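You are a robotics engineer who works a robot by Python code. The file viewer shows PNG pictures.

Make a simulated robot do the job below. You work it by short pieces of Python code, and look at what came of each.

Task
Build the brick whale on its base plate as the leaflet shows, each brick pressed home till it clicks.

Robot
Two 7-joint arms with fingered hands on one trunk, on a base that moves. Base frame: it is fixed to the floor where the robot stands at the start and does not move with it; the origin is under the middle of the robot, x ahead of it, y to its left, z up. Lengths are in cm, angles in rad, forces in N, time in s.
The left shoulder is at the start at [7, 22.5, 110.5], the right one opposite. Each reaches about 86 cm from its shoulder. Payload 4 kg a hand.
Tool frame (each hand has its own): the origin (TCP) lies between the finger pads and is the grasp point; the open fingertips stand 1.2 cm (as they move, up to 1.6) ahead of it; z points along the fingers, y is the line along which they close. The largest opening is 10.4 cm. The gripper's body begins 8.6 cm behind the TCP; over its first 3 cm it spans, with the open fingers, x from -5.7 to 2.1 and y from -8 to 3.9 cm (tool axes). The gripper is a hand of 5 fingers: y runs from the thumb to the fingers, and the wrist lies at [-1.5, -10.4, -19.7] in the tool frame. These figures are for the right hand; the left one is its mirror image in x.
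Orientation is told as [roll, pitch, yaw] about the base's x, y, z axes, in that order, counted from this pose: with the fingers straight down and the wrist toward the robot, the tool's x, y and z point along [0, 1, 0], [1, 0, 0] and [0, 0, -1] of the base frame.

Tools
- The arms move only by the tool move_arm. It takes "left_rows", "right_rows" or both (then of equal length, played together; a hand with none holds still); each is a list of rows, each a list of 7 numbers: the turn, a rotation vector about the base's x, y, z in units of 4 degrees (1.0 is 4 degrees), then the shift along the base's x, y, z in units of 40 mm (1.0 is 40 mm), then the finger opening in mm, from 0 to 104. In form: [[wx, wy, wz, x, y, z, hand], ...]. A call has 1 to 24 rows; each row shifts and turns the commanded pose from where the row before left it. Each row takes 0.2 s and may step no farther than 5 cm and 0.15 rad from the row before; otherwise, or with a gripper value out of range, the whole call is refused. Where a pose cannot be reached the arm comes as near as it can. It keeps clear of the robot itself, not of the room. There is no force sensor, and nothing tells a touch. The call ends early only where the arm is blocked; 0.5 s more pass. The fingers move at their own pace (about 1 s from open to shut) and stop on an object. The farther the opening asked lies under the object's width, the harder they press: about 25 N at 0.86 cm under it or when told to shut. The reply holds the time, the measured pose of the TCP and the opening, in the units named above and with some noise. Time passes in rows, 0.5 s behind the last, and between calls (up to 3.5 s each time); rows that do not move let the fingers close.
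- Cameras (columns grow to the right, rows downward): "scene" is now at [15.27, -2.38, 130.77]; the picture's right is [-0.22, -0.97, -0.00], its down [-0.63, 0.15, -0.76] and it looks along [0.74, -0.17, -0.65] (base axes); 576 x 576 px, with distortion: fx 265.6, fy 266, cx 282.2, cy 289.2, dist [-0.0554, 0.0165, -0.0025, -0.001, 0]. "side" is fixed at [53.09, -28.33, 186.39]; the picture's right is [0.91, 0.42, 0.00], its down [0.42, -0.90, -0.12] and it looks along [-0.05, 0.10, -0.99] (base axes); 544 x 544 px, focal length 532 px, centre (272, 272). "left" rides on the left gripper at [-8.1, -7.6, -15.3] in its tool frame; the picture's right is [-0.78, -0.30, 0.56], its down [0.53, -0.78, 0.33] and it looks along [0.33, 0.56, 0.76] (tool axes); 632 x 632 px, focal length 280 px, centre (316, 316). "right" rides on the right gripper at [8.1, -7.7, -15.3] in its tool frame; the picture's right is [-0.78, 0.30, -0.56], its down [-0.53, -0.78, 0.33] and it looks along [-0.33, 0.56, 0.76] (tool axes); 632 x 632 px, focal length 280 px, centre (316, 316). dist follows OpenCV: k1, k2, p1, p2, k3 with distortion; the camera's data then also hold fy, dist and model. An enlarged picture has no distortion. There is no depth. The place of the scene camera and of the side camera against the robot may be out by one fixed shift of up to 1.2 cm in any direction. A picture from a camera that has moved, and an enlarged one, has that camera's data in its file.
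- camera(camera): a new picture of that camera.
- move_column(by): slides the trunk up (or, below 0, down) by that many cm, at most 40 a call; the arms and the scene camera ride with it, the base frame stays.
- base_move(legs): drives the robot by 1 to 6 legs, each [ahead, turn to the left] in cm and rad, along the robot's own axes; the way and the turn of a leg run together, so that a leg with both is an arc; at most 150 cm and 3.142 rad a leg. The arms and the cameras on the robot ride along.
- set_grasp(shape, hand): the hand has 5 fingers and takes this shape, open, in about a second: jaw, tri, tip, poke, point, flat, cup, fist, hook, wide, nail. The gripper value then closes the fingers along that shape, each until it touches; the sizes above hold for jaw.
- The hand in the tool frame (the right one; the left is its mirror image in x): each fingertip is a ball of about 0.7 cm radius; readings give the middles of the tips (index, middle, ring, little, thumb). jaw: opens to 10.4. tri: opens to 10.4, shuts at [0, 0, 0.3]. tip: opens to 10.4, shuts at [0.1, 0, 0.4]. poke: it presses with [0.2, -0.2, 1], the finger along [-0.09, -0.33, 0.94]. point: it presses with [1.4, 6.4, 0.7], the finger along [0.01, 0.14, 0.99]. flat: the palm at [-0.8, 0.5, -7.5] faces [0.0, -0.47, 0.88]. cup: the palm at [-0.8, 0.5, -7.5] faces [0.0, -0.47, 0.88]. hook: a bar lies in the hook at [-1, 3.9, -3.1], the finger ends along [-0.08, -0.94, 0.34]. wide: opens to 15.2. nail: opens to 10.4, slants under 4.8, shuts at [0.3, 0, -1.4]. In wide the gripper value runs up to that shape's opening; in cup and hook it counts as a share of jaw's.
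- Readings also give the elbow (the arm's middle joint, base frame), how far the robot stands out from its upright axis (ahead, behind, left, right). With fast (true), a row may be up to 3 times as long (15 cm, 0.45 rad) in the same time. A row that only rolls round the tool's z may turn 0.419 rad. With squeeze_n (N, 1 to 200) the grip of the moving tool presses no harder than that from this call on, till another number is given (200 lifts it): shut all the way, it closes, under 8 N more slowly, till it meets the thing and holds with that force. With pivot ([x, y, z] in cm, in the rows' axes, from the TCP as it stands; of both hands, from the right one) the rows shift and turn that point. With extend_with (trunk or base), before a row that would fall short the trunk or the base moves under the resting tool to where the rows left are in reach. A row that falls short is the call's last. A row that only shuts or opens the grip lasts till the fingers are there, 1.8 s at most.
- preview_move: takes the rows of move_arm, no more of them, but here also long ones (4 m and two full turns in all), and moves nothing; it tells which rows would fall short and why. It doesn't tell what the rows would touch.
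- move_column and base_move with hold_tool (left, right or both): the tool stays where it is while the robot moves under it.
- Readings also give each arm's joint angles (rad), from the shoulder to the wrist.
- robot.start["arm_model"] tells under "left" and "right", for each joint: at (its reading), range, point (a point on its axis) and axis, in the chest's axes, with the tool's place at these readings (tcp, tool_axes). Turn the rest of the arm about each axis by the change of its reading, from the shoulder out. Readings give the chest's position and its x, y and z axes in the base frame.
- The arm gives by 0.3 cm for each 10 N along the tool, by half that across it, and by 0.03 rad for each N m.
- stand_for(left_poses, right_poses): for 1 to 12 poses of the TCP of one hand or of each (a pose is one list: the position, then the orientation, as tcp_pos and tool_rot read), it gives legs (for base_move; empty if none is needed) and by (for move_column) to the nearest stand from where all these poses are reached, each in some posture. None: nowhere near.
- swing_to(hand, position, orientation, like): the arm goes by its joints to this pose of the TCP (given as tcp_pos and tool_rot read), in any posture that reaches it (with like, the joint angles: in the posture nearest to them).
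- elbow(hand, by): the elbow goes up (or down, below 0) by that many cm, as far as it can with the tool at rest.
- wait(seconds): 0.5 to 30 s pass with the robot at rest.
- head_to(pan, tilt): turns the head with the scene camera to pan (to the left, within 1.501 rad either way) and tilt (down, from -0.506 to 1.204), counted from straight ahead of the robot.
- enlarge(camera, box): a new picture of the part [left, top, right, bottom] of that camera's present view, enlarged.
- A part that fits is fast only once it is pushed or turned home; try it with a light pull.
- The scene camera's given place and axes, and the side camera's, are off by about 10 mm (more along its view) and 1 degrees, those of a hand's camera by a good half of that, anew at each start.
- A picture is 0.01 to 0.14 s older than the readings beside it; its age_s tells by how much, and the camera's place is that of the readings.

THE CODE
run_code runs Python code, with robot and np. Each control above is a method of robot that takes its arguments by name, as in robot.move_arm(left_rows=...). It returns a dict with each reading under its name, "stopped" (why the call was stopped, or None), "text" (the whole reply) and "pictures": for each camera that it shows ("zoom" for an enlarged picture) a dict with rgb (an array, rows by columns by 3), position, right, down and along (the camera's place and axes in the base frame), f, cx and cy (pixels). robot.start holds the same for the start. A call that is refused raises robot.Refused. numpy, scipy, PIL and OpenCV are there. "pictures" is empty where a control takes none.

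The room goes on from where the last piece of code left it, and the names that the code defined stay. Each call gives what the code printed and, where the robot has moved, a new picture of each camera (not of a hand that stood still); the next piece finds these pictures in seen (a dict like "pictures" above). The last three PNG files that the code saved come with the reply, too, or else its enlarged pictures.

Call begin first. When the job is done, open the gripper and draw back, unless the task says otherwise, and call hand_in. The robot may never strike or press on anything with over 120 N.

Request:
begin()

```text
The code runs in /workdir/runs/start0.
clock: 0.0
left_tcp_pos: [61.54, 0.58, 107.46]
left_tool_rot: [0.001, 0.0, 0.0]
left_width: 10.36
left_shape: jaw
left_fingertips: [[-0.65, 5.81, 0.22], [1.03, 5.91, 0.37], [2.82, 6.0, 0.0], [4.33, 5.69, -1.91], [-0.11, -5.83, 0.22]]
left_joint angles: [1.321, -0.07, -0.579, 1.414, 0.335, -2.009, 0.653]
left_elbow: [39.09, 18.91, 103.79]
right_tcp_pos: [34.19, -37.54, 102.92]
right_tool_rot: [0.001, 0.001, -0.001]
right_width: 10.36
right_shape: jaw
right_fingertips: [[0.66, 5.85, 0.3], [-1.11, 5.92, 0.38], [-2.82, 5.94, 0.04], [-4.28, 5.72, -1.91], [-0.05, -5.86, 0.28]]
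right_joint angles: [0.613, 2.423, -0.534, 2.414, 1.965, -0.637, 0.41]
right_elbow: [-5.51, -45.01, 131.33]
trunk travel left (down, up): [-60.0, 34.0]
robot x, y, heading: [-0.24, 0.18, 0.001]
stands out: [69.1, 27.0, 30.8, 52.5]
chest position: [-0.12, -0.05, 110.5]
chest axes: [[1.0, 0.0, -0.0001], [0.0, 1.0, 0.0002], [0.0001, -0.0002, 1.0]]
head pan, tilt: [-0.225, 0.709]
at 0 s; pictures: scene, right, left, side
```

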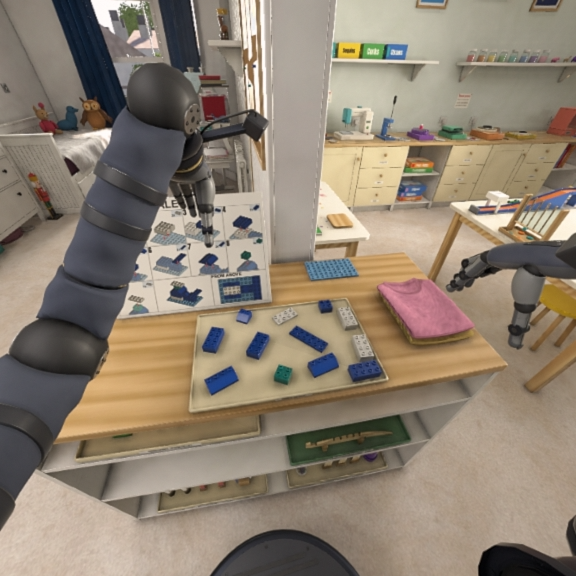

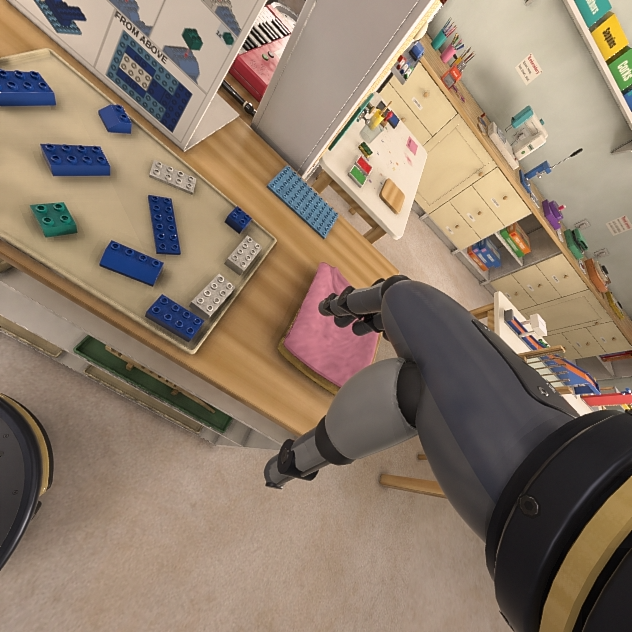

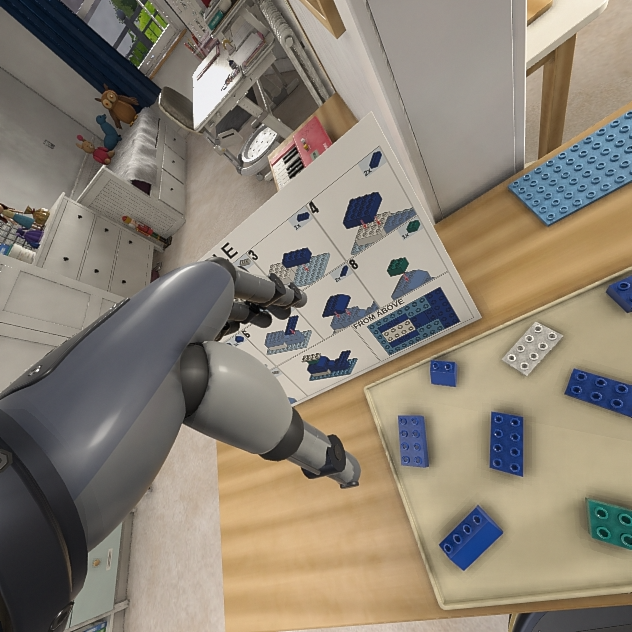

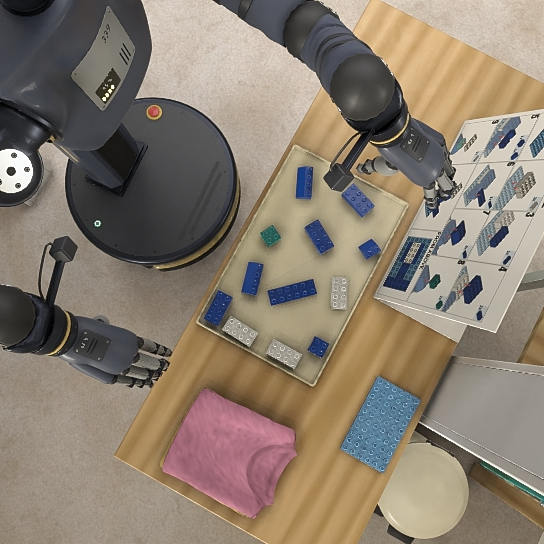

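```python
import json
from PIL import Image
for k,v in robot.start.items():
    if k!='pictures': print(k, v)
for k,p in robot.start['pictures'].items():
    print(k, {a:b for a,b in p.items() if a!='rgb'})
r=robot.enlarge(camera='left', box=[190,100,490,400])
r=robot.enlarge(camera='side', box=[180,130,430,400])
r=robot.enlarge(camera='side', box=[364,100,544,340])
```

```text
stopped None
text clock: 0.0
left_tcp_pos: [61.54, 0.58, 107.46]
left_tool_rot: [0.001, 0.0, 0.0]
left_width: 10.36
left_shape: jaw
left_fingertips: [[-0.65, 5.81, 0.22], [1.03, 5.91, 0.37], [2.82, 6.0, 0.0], [4.33, 5.69, -1.91], [-0.11, -5.83, 0.22]]
left_joint angles: [1.321, -0.07, -0.579, 1.414, 0.335, -2.009, 0.653]
left_elbow: [39.09, 18.91, 103.79]
right_tcp_pos: [34.19, -37.54, 102.92]
right_tool_rot: [0.001, 0.001, -0.001]
right_width: 10.36
right_shape: jaw
right_fingertips: [[0.66, 5.85, 0.3], [-1.11, 5.92, 0.38], [-2.82, 5.94, 0.04], [-4.28, 5.72, -1.91], [-0.05, -5.86, 0.28]]
right_joint angles: [0.613, 2.423, -0.534, 2.414, 1.965, -0.637, 0.41]
right_elbow: [-5.51, -45.01, 131.33]
trunk travel left (down, up): [-60.0, 34.0]
robot x, y, heading: [-0.24, 0.18, 0.001]
stands out: [69.1, 27.0, 30.8, 52.5]
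chest position: [-0.12, -0.05, 110.5]
chest axes: [[1.0, 0.0, -0.0001], [0.0, 1.0, 0.0002], [0.0001, -0.0002, 1.0]]
head pan, tilt: [-0.225, 0.709]
clock 0.0
left_tcp_pos [61.54, 0.58, 107.46]
left_tool_rot [0.001, 0.0, 0.0]
left_width 10.36
left_shape jaw
left_fingertips [[-0.65, 5.81, 0.22], [1.03, 5.91, 0.37], [2.82, 6.0, 0.0], [4.33, 5.69, -1.91], [-0.11, -5.83, 0.22]]
left_joint angles [1.321, -0.07, -0.579, 1.414, 0.335, -2.009, 0.653]
left_elbow [39.09, 18.91, 103.79]
right_tcp_pos [34.19, -37.54, 102.92]
right_tool_rot [0.001, 0.001, -0.001]
right_width 10.36
right_shape jaw
right_fingertips [[0.66, 5.85, 0.3], [-1.11, 5.92, 0.38], [-2.82, 5.94, 0.04], [-4.28, 5.72, -1.91], [-0.05, -5.86, 0.28]]
right_joint angles [0.613, 2.423, -0.534, 2.414, 1.965, -0.637, 0.41]
right_elbow [-5.51, -45.01, 131.33]
trunk travel left (down, up) [-60.0, 34.0]
robot x, y, heading [-0.24, 0.18, 0.001]
stands out [69.1, 27.0, 30.8, 52.5]
chest position [-0.12, -0.05, 110.5]
chest axes [[1.0, 0.0, -0.0001], [0.0, 1.0, 0.0002], [0.0001, -0.0002, 1.0]]
head pan, tilt [-0.225, 0.709]
arm_model {'left': {'at': [1.32087, -0.06912, -0.57997, 1.41284, 0.33458, -2.00818, 0.65363], 'range': [[-1.15192, 2.96706], [-0.40143, 2.56563], [-2.56563, 2.56563], [0.03491, 2.51327], [-2.86234, 2.86234], [-2.00713, 2.00713], [-3.00197, 3.00197]], 'point': [[6.98, 15.52, 0.01], [6.98, 22.52, 0.0], [16.55, 21.83, -2.44], [39.22, 19.15, -6.49], [44.25, 13.72, 0.41], [51.0, 2.11, 16.66], [54.31, 2.11, 12.27]], 'axis': [[0.0, -1.0, 0.0002], [0.2471, 0.0002, 0.969], [-0.9667, 0.069, 0.2465], [-0.1914, -0.8345, -0.5166], [-0.32, 0.5507, -0.771], [-0.4854, -0.7941, -0.3657], [-0.6015, -0.0002, 0.7989]], 'slides': [False, False, False, False, False, False, False], 'tcp': [61.44, 0.62, -3.07], 'tool_axes': [[-0.0004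, 1.0, 0.0], [1.0, 0.0004, -0.0004], [-0.0004, 0.0, -1.0]]}, 'right': {'at': [0.61244, 2.42269, -0.53442, 2.41414, 1.96472, -0.63739, 0.40963], 'range': [[-1.15192, 2.96706], [-0.40143, 2.56563], [-2.56563, 2.56563], [0.03491, 2.51327], [-2.86234, 2.86234], [-2.00713, 2.00713], [-3.00197, 3.00197]], 'point': [[6.98, -15.48, 0.01], [6.98, -22.48, 0.01], [2.7, -29.0, 6.11], [-5.5, -44.98, 20.77], [4.39, -44.08, 18.81], [23.77, -39.08, 12.21], [27.08, -39.08, 7.82]], 'axis': [[0.0, -1.0, 0.0002], [-0.8181, -0.0001, -0.575], [-0.4327, -0.6585, 0.6157], [0.0909, 0.6477, 0.7565], [0.9196, 0.2369, -0.3133], [0.318, -0.9173, 0.2398], [0.6018, -0.0002, -0.7986]], 'slides': [False, False, False, False, False, False, False], 'tcp': [34.22, -37.59, -7.52], 'tool_axes': [[0.0001, 1.0, -0.0002], [1.0, -0.0001, 0.0], [0.0, -0.0002, -1.0]]}}
scene {'position': array([ 15.27,  -2.38, 130.77]), 'right': array([-2.239e-01, -9.746e-01, -1.000e-04]), 'down': array([-0.6342,  0.1458, -0.7593]), 'along': array([ 0.74  , -0.1699, -0.6508]), 'f': 265.6, 'cx': 282.2, 'cy': 289.2, 'fy': 266.0, 'dist': array([-0.0554,  0.0165, -0.0025, -0.001 ,  0.    ]), 'model': 'radial', 'age_s': 0.13}
right {'position': array([ 26.47, -29.51, 118.15]), 'right': array([ 0.2969, -0.7761,  0.5564]), 'down': array([-0.7769, -0.5351, -0.3319]), 'along': array([ 0.5552, -0.3337, -0.7617]), 'f': 280.2, 'cx': 316.0, 'cy': 316.0, 'age_s': 0.115}
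left {'position': array([ 53.81,  -7.53, 122.74]), 'right': array([-0.2963, -0.7763, -0.5564]), 'down': array([-0.7777,  0.5343, -0.3314]), 'along': array([ 0.5545,  0.3345, -0.762 ]), 'f': 280.2, 'cx': 316.0, 'cy': 316.0, 'age_s': 0.102}
side {'position': array([ 53.09, -28.33, 186.39]), 'right': array([0.9084, 0.4181, 0.    ]), 'down': array([ 0.4154, -0.9023, -0.1151]), 'along': array([-0.0481,  0.1045, -0.9934]), 'f': 531.6, 'cx': 272.0, 'cy': 272.0, 'age_s': 0.114}
at 0 s; pictures: 002_zoom.png, 003_zoom.png, 004_zoom.png
```

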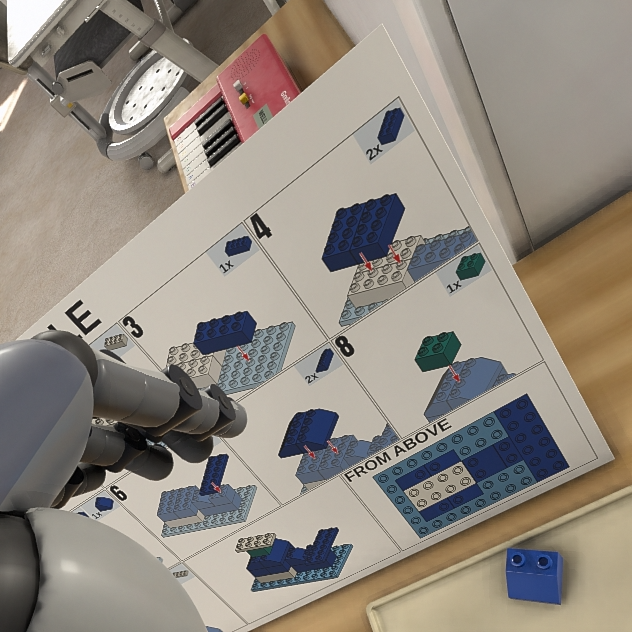

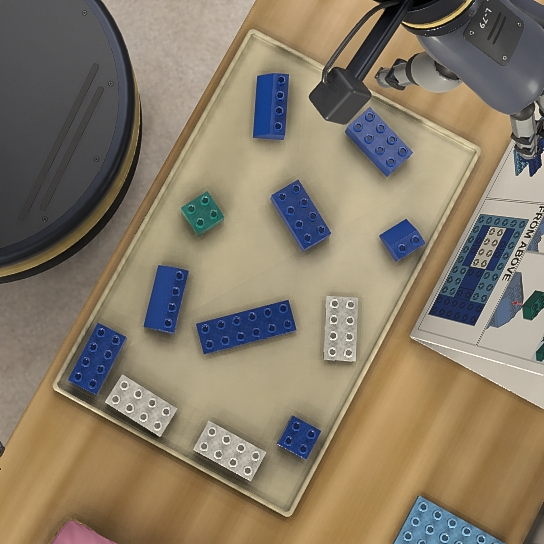

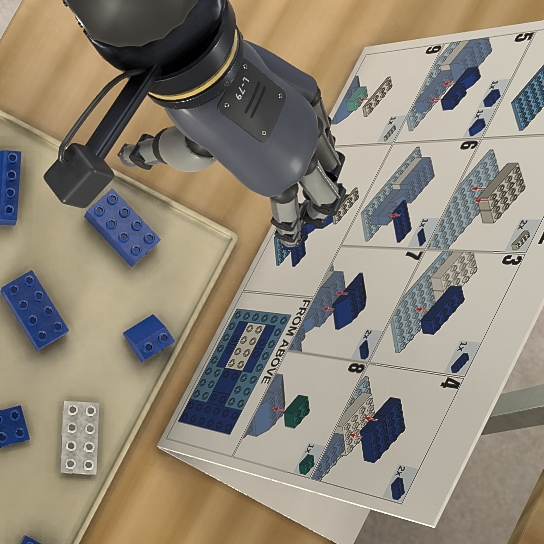

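```python
rows=[[0,0,0,-0.5,0.75,0,104]]*11
print(robot.preview_move(left_rows=rows)['text'])
r=robot.move_arm(left_rows=rows)
print(r['text'])
```

```text
every row is in reach
left fingertips at the last pose, as now bent (base frame): [[45.3, 33.0, 107.1], [45.4, 34.7, 107.0], [45.5, 36.4, 107.4], [45.2, 37.9, 109.3], [33.6, 33.6, 107.2]]
clock: 3.3
left_tcp_pos: [39.64, 33.81, 107.23]
left_tool_rot: [0.001, 0.0, 0.0]
left_width: 10.39
left_shape: jaw
left_fingertips: [[-0.65, 5.81, 0.22], [1.03, 5.91, 0.37], [2.82, 6.0, 0.0], [4.33, 5.69, -1.91], [-0.11, -5.83, 0.22]]
left_joint angles: [1.477, 1.491, -0.808, 2.279, 1.545, -1.625, 0.766]
left_elbow: [10.97, 55.1, 111.76]
right_tcp_pos: [34.19, -37.53, 102.91]
right_tool_rot: [0.001, 0.001, -0.001]
right_width: 10.36
right_shape: jaw
right_fingertips: [[0.66, 5.85, 0.3], [-1.11, 5.92, 0.38], [-2.82, 5.94, 0.04], [-4.28, 5.72, -1.91], [-0.05, -5.86, 0.28]]
right_joint angles: [0.613, 2.423, -0.534, 2.414, 1.965, -0.639, 0.41]
right_elbow: [-5.29, -45.06, 131.15]
left joints allow a turn about the tool's z of: [3.491, -0.524]
trunk travel left (down, up): [-60.0, 34.0]
robot x, y, heading: [-0.24, 0.18, 0.001]
stands out: [47.2, 27.0, 62.3, 52.5]
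chest position: [-0.11, -0.04, 110.5]
chest axes: [[1.0, 0.0, -0.0003], [0.0, 1.0, 0.0001], [0.0003, -0.0001, 1.0]]
head pan, tilt: [-0.225, 0.709]
at 3 s; pictures: scene, left, side
```

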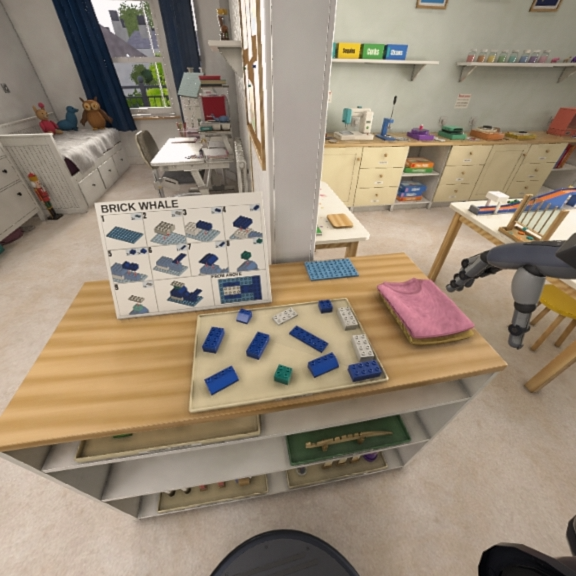

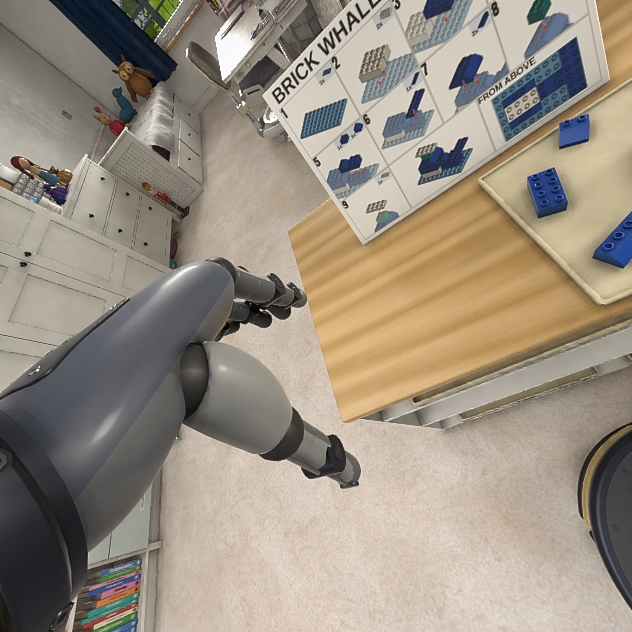

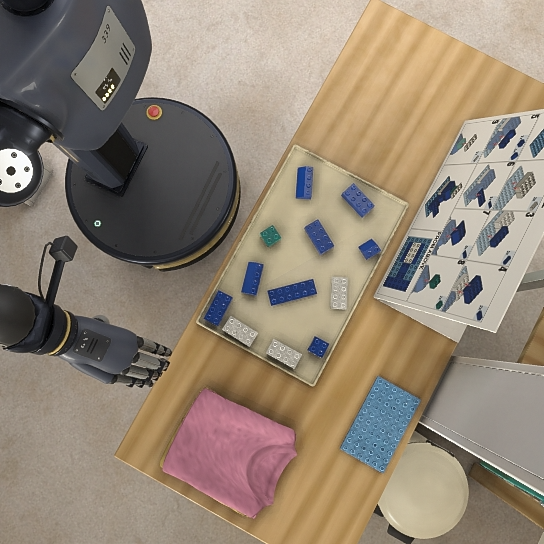

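```python
r=robot.enlarge(camera='scene', box=[90,165,280,355])
r=robot.enlarge(camera='scene', box=[95,200,195,300])
r=robot.enlarge(camera='scene', box=[175,205,275,305])
```

```text
at 3 s; pictures: 008_zoom.png, 009_zoom.png, 010_zoom.png
```

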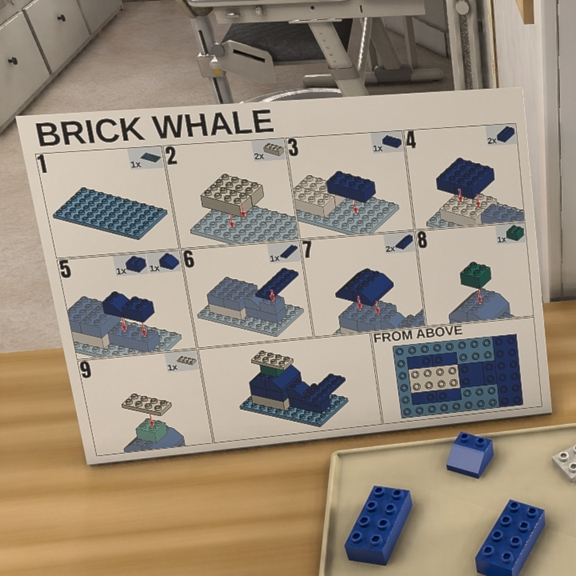

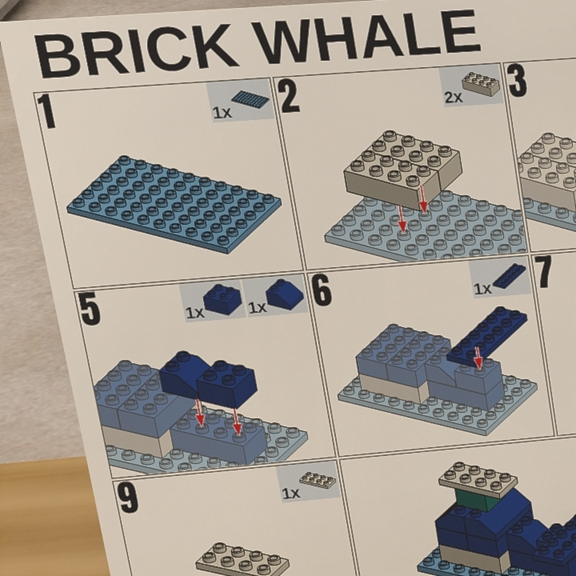

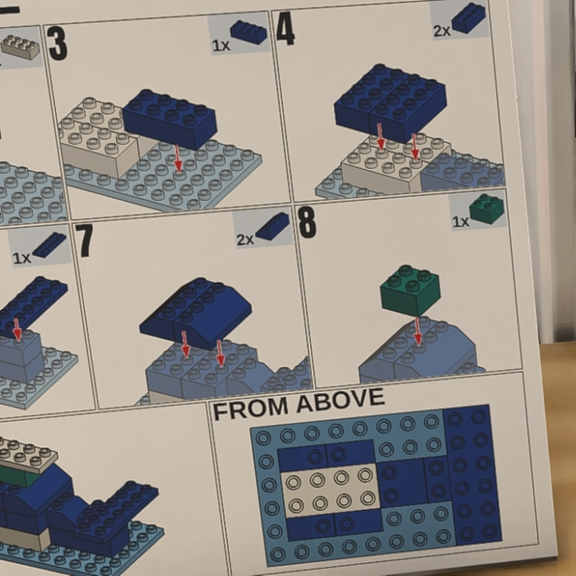

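```python
import cv2, numpy as np
from scipy.spatial.transform import Rotation as Rot
def ray(p,u,v):
    fx=p['f']; fy=p.get('fy',fx)
    if p.get('dist') is not None:
        K=np.array([[fx,0,p['cx']],[0,fy,p['cy']],[0,0,1]])
        x,y=cv2.undistortPoints(np.array([[[u,v]]],float),K,np.array(p['dist'],float))[0,0]
    else:
        x=(u-p['cx'])/fx; y=(v-p['cy'])/fy
    d=x*np.array(p['right'])+y*np.array(p['down'])+np.array(p['along'])
    return np.array(p['position'],float), d/np.linalg.norm(d)
def onz(p,u,v,z):
    o,d=ray(p,u,v); return o+d*(z-o[2])/d[2]
def proj(p,X):
    X=np.atleast_2d(np.array(X,float))-p['position']
    c=np.stack([X@p['right'],X@p['down'],X@p['along']],1)
    fx=p['f']; fy=p.get('fy',fx)
    if p.get('dist') is not None:
        K=np.array([[fx,0,p['cx']],[0,fy,p['cy']],[0,0,1]])
        return cv2.projectPoints(c,np.zeros(3),np.zeros(3),K,np.array(p['dist'],float))[0][:,0]
    return np.stack([p['cx']+fx*c[:,0]/c[:,2],p['cy']+fy*c[:,1]/c[:,2]],1)
def tri(obs):
    A=np.zeros((3,3));b=np.zeros(3);L=[]
    for p,u,v in obs:
        o,d=ray(p,u,v);M=np.eye(3)-np.outer(d,d);A+=M;b+=M@o;L.append((o,M))
    X=np.linalg.solve(A,b)
    return X,[round(float(np.linalg.norm(M@(X-o))),2) for o,M in L]
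np.set_printoptions(precision=2,suppress=True,linewidth=160)
S=robot.start['pictures']
print('green',tri([(S['scene'],284,372),(S['side'],270,236),(S['left'],612,522),(S['right'],53,215)]))
print('plate corner',tri([(S['scene'],309,280),(S['side'],381,376),(S['left'],548,224),(S['right'],267,186)]))
print('tray corner',tri([(S['scene'],190,411),(S['side'],295,145),(S['left'],443,607)]))
print('tray corner',tri([(S['scene'],196,314),(S['side'],409,203),(S['left'],365,386),(S['right'],50,49)]))
r=robot.enlarge(camera='side', box=[335,375,425,475])
r=robot.enlarge(camera='left', box=[475,25,595,145])
r=robot.enlarge(camera='left', box=[390,110,500,220])
```

```text
green (array([ 44.94, -10.2 ,  80.47]), [0.87, 0.65, 0.23, 0.45])
plate corner (array([ 76.68, -26.44,  77.91]), [1.36, 0.45, 0.56, 0.6])
tray corner (array([41.45,  9.4 , 80.  ]), [0.48, 0.53, 0.16])
tray corner (array([68.07,  8.18, 78.91]), [1.28, 0.55, 0.26, 0.69])
at 3 s; pictures: 011_zoom.png, 012_zoom.png, 013_zoom.png
```

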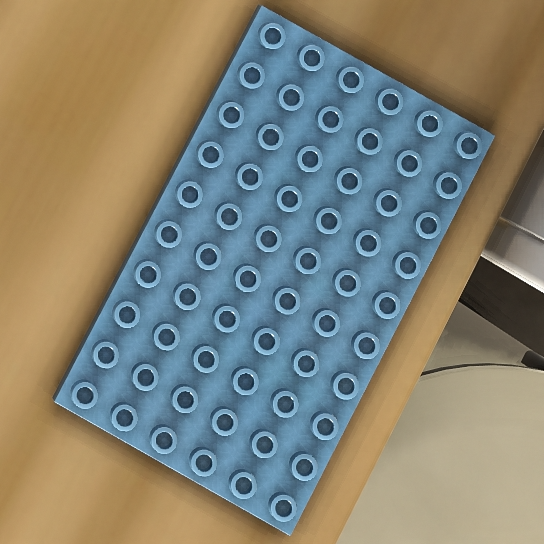

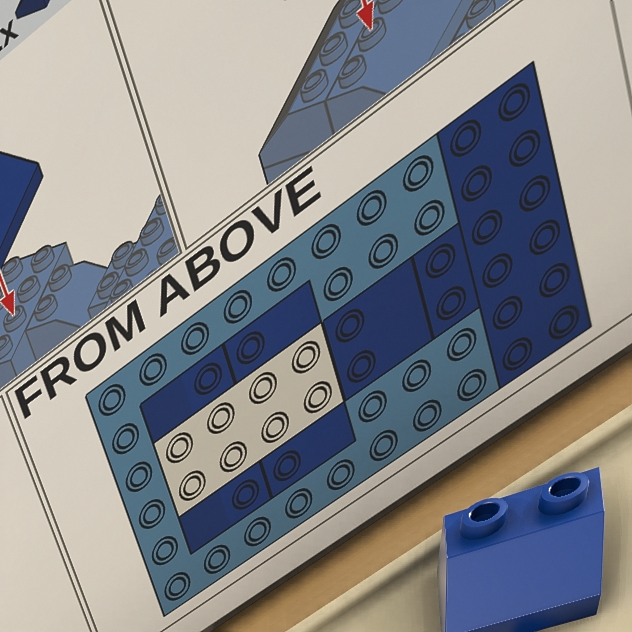

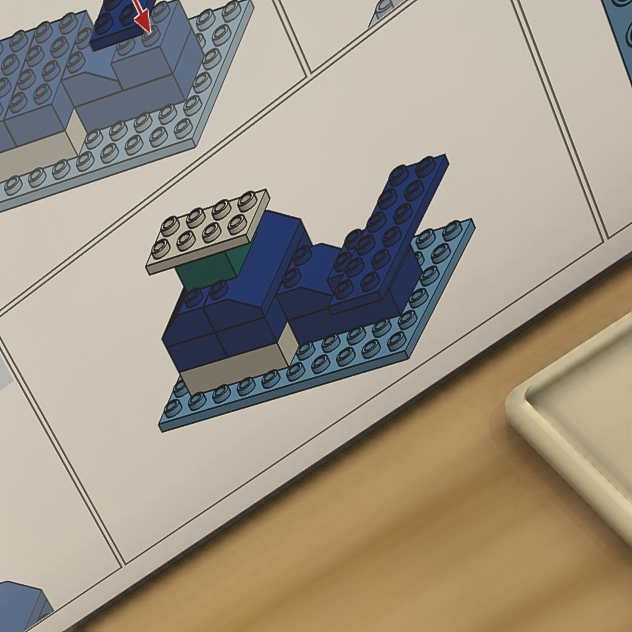

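```python
def zoom(cam,box):
    return robot.enlarge(camera=cam, box=[int(round(b)) for b in box])['pictures']['zoom']
def rotsave(p,name,ang=-30,scale=1.3):
    im=Image.fromarray(p['rgb']); im=im.resize((int(im.width*scale),int(im.height*scale)),Image.LANCZOS).rotate(ang,Image.BICUBIC,fillcolor=(255,255,255)); im.save(name)
rotsave(zoom('left',[335,20,440,125]),'a.png')
rotsave(zoom('left',[300,115,405,220]),'b.png')
rotsave(zoom('left',[355,55,460,160]),'c.png')
```

```text
at 3 s; pictures: a.png, b.png, c.png
```

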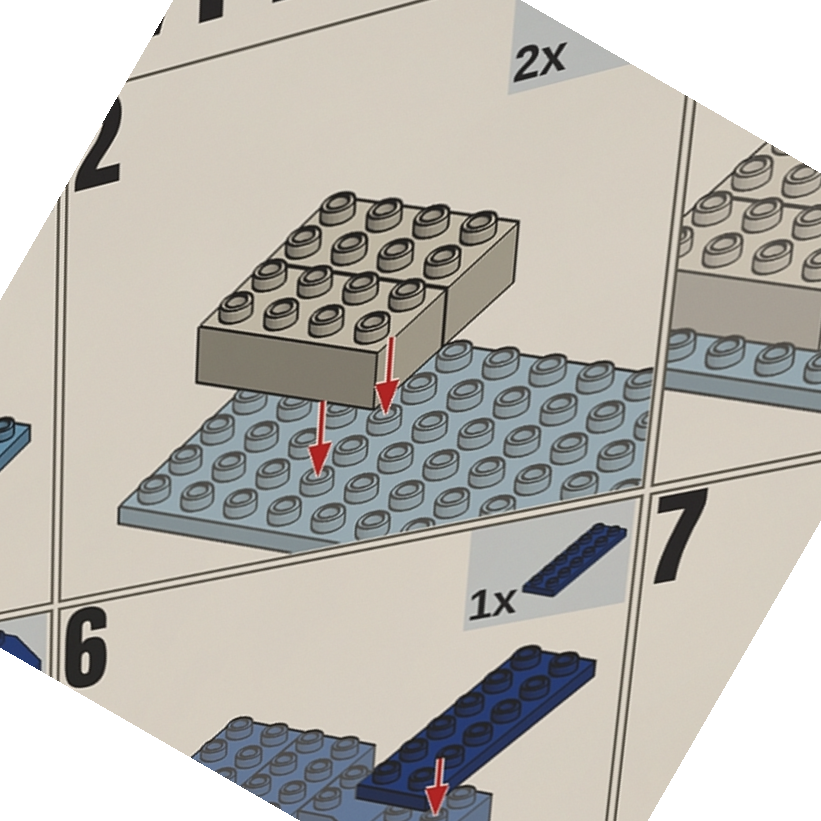

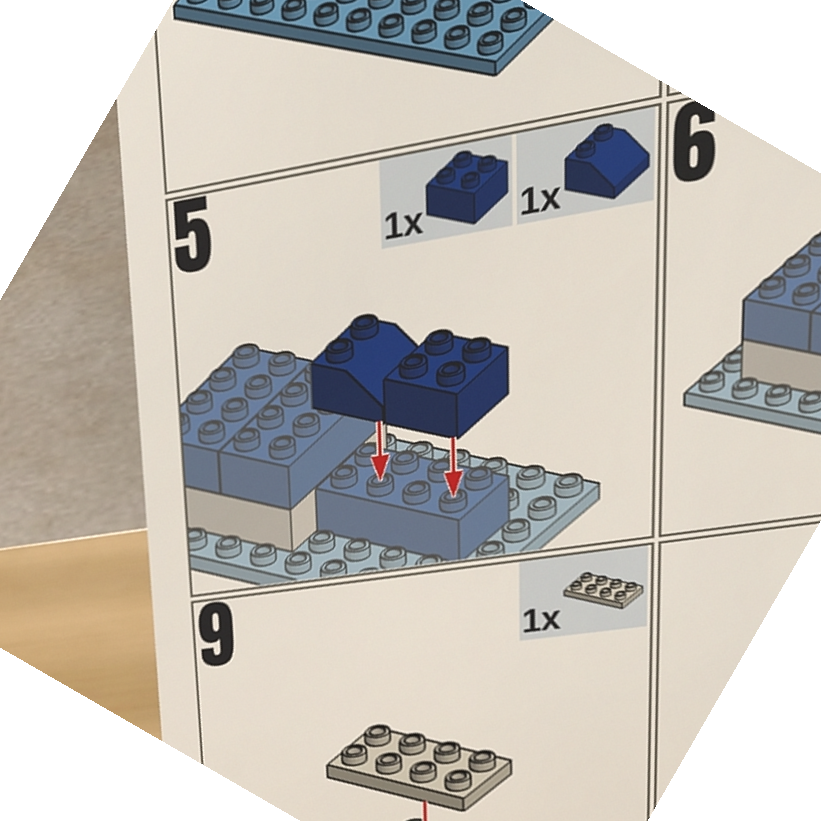

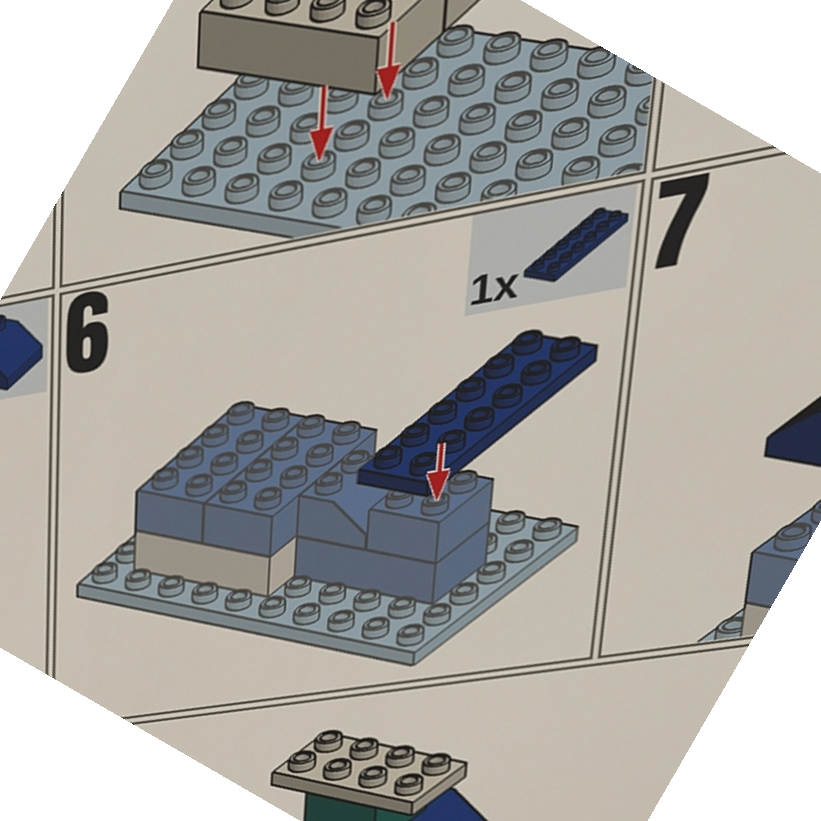

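```python
r=robot.move_arm(left_rows=[[0,0,0,0.6,-0.9,0,104]]*4)
print(r['left_tcp_pos'])
```

```text
[49.34, 19.16, 107.74]
at 5 s; pictures: scene, left, side
```

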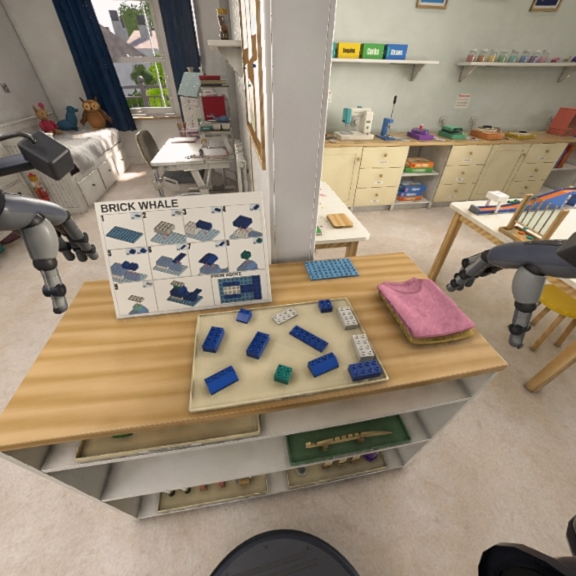

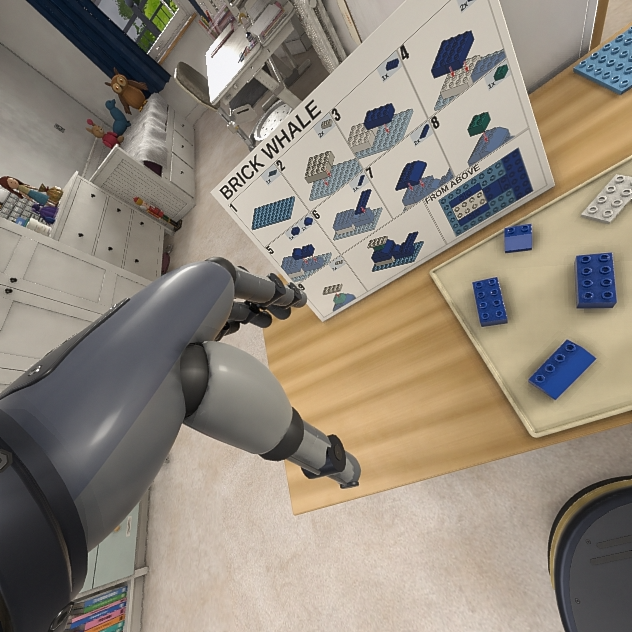

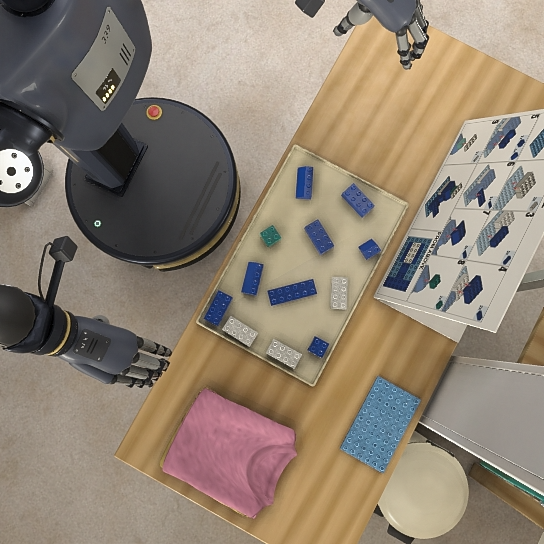

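```python
rotsave(zoom('left',[330,70,435,175]),'a.png')
rotsave(zoom('left',[415,15,520,120]),'b.png')
rotsave(zoom('left',[385,95,520,230]),'c.png')
```

```text
at 5 s; pictures: a.png, b.png, c.png
```

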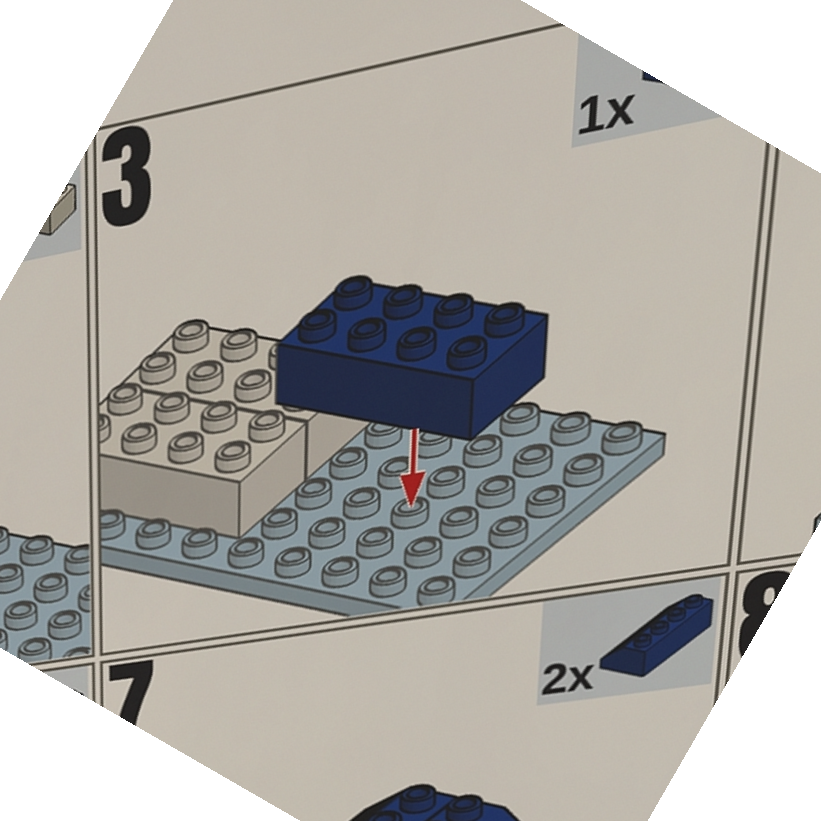

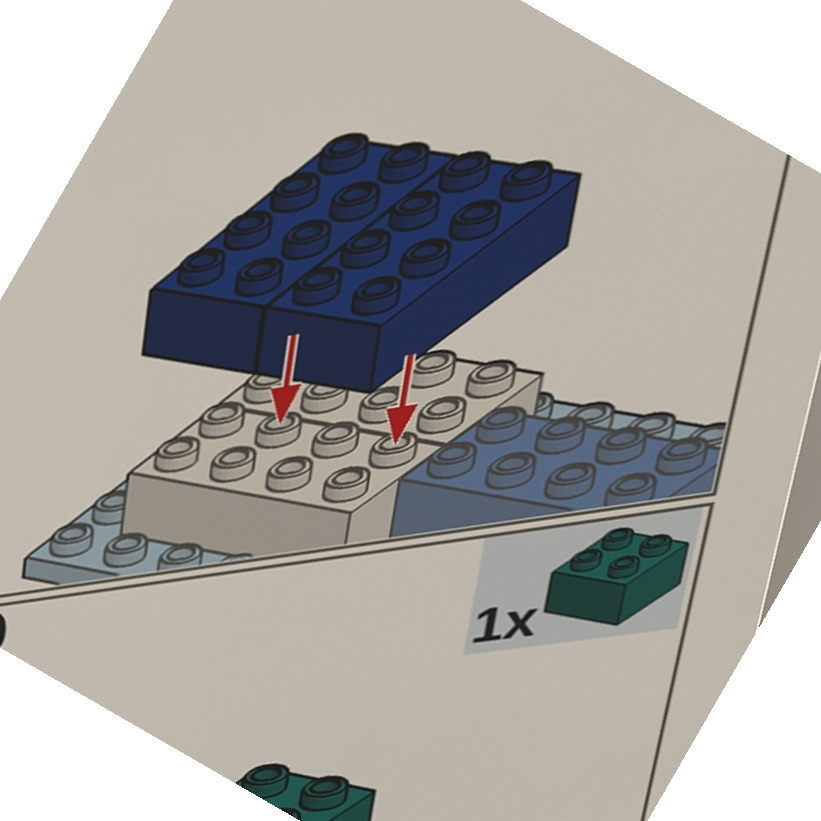

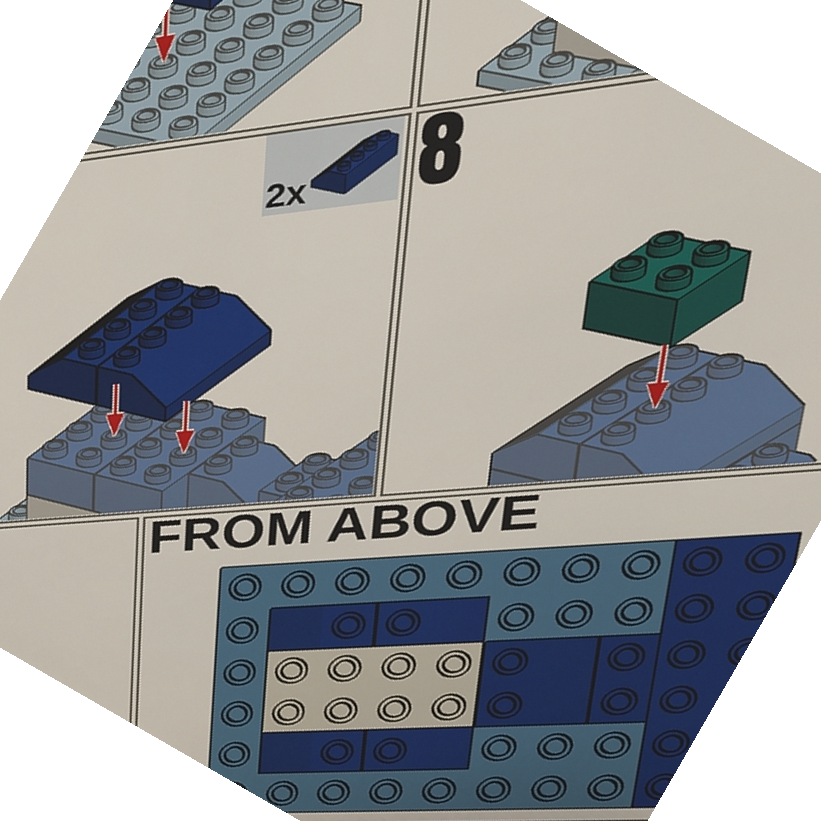

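```python
rotsave(zoom('left',[295,240,400,345]),'a.png')
rotsave(zoom('left',[345,195,450,300]),'b.png')
rotsave(zoom('left',[432,140,542,250]),'c.png')
```

```text
at 5 s; pictures: a.png, b.png, c.png
```

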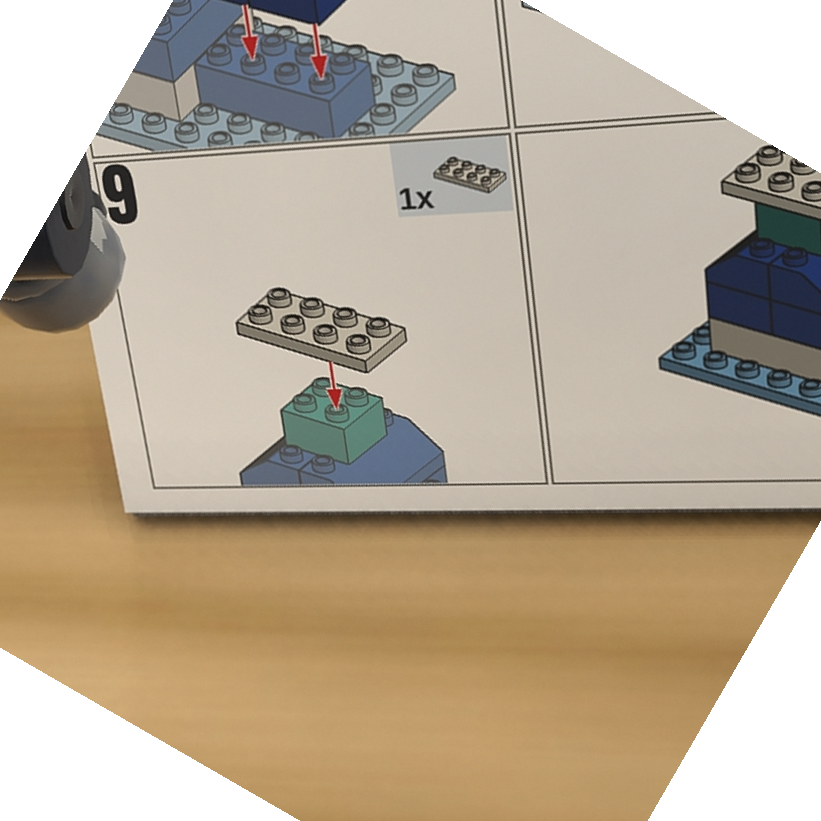

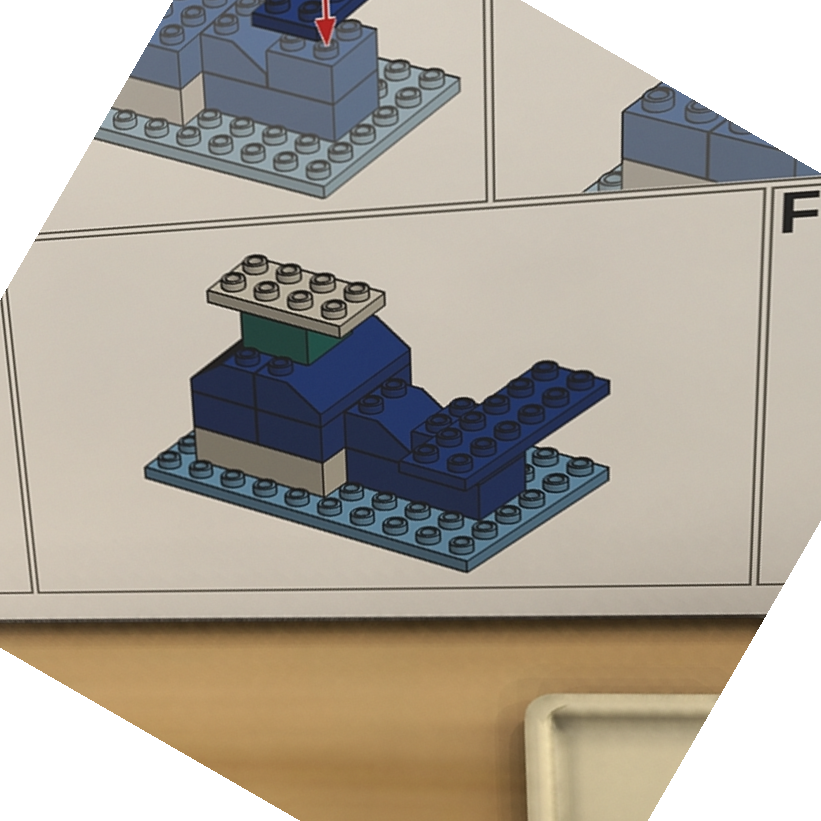

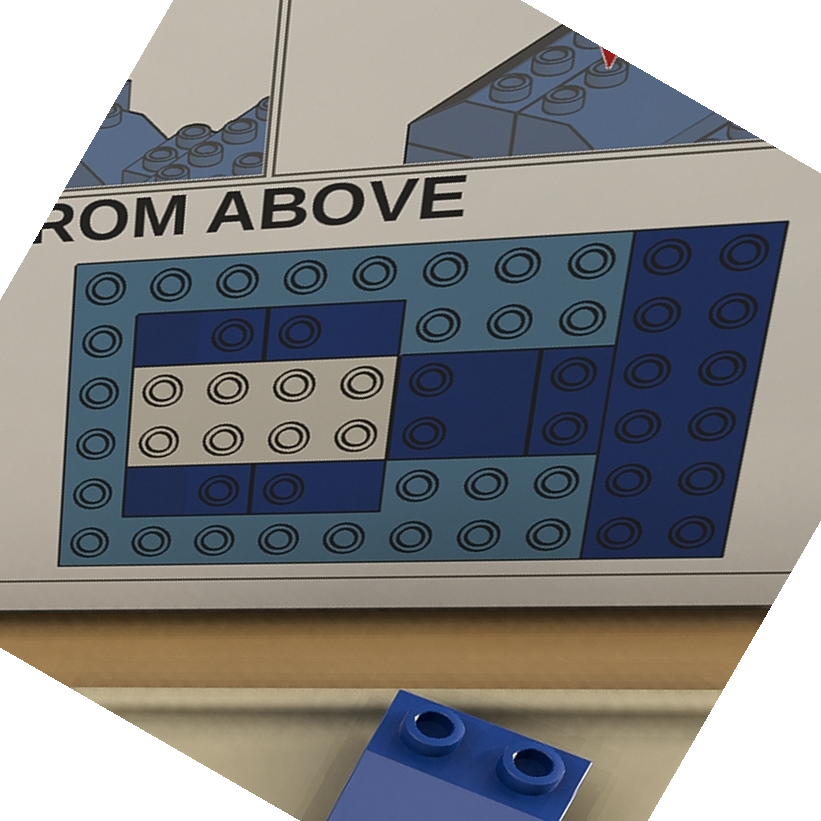

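```python
sd=seen['side']
for n,uv in dict(tabFR=(115,457),tabFL=(370,2),tabBack=(365,544),tabBack2=(455,362),pillar1=(455,358),pillar2=(420,425),tray1=(295,145),tray2=(409,203),tray3=(313,387),tray4=(196,322),leafR=(375,297),leafRback=(460,342),cloth1=(205,389),cloth2=(297,432),cloth3=(255,518),cloth4=(162,468),pl1=(381,376),pl2=(420,398),pl3=(384,473),pl4=(342,449)).items():
    print(n,onz(sd,*uv,78.5))
print('pillar scene',onz(seen['scene'],272,263,78.5),onz(seen['scene'],312,260,78.5))
print(robot.stand_for(right_poses=[[81,-34,80,0,0,0],[81,-34,95,0,0,0],[48,-28,80,0,0,0],[48,0,80,0,0,0]]))
r=robot.enlarge(camera='scene', box=[260,225,380,345])
r=robot.enlarge(camera='side', box=[190,280,340,400])
r=robot.enlarge(camera='right', box=[130,180,280,360])
```

```text
tabFR [ 35.15 -63.09  78.5 ]
tabFL [42.52 45.51 78.5 ]
tabBack [ 86.24 -57.45  78.5 ]
tabBack2 [ 88.77 -18.14  78.5 ]
pillar1 [ 88.46 -17.41  78.5 ]
pillar2 [ 87.18 -32.41  78.5 ]
tray1 [41.02  9.44 78.5 ]
tray2 [67.65  7.99 78.5 ]
tray3 [ 64.94 -34.52  78.5 ]
tray4 [ 38.17 -32.64  78.5 ]
leafR [ 69.02 -12.88  78.5 ]
leafRback [ 88.16 -14.04  78.5 ]
cloth1 [ 45.55 -43.88  78.5 ]
cloth2 [ 65.65 -43.8   78.5 ]
cloth3 [ 64.95 -61.98  78.5 ]
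cloth4 [ 44.45 -61.11  78.5 ]
pl1 [ 76.39 -26.87  78.5 ]
pl2 [ 85.15 -27.59  78.5 ]
pl3 [ 84.34 -43.79  78.5 ]
pl4 [ 75.03 -43.06  78.5 ]
pillar scene [ 88.72 -15.66  78.5 ] [ 87.41 -29.52  78.5 ]
{'stopped': None, 'text': 'legs: [[0.0, -1.25], [23.72, 0.0], [0.0, 1.511]]\nby: 0.0', 'legs': [[0.0, -1.25], [23.72, 0.0], [0.0, 1.511]], 'by': 0.0, 'pictures': {}}
at 5 s; pictures: scene, side, 026_zoom.png, 027_zoom.png, 028_zoom.png
```

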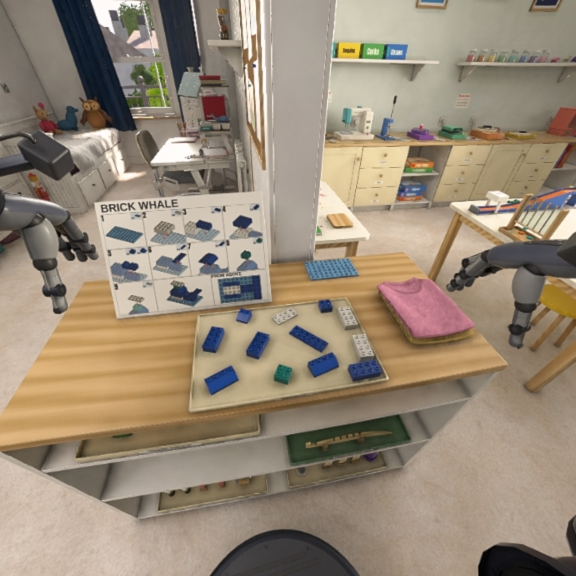

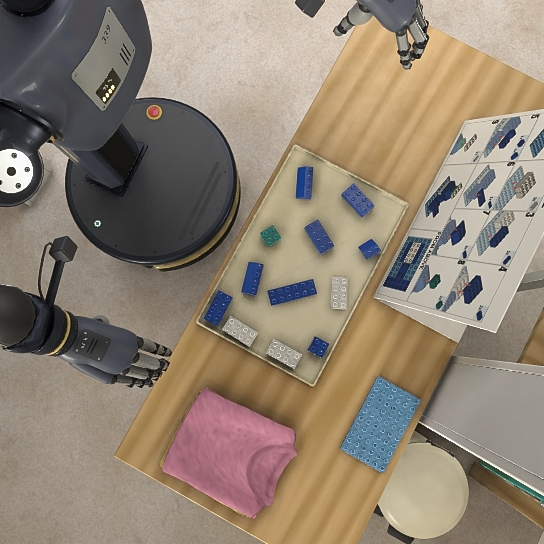

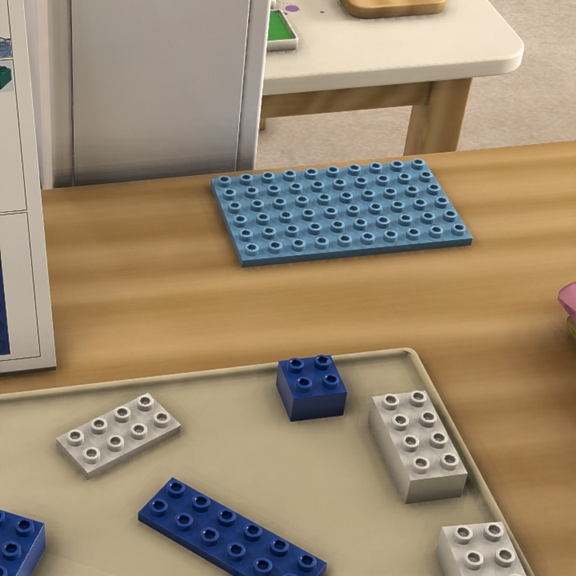

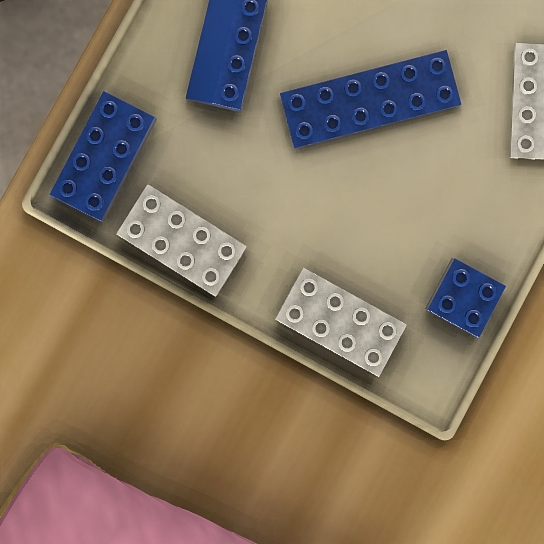

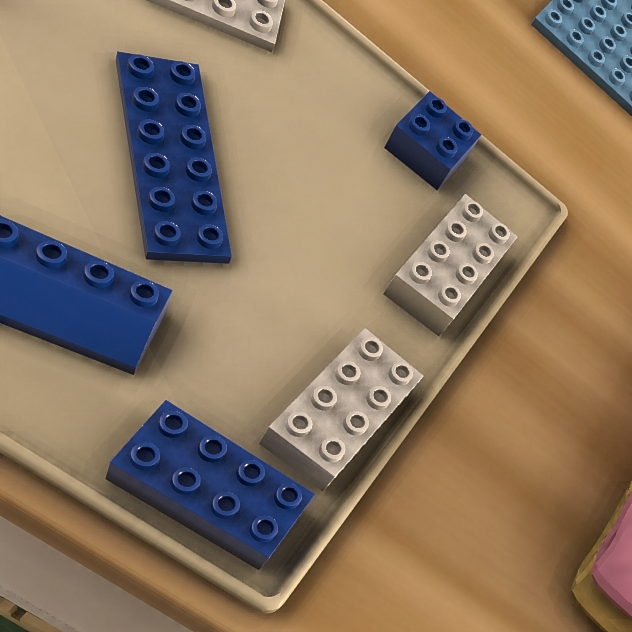

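```python
r=robot.move_arm(left_rows=[[0,0,0,-0.7,0.8,0,104]]*5)
print(r['left_tcp_pos'], r['left_elbow'], r['stands out'])
r=robot.head_to(pan=-1.5,tilt=0.8)
Image.fromarray(robot.camera(camera='scene')['pictures']['scene']['rgb']).save('a.png')
r=robot.head_to(pan=1.5,tilt=0.8)
Image.fromarray(robot.camera(camera='scene')['pictures']['scene']['rgb']).save('b.png')
r=robot.head_to(pan=-0.2,tilt=1.1)
```

```text
[35.08, 35.24, 107.29] [5.55, 55.47, 111.51] [42.8, 27.0, 62.5, 52.6]
at 14 s; pictures: scene, left, side, a.png, b.png
```

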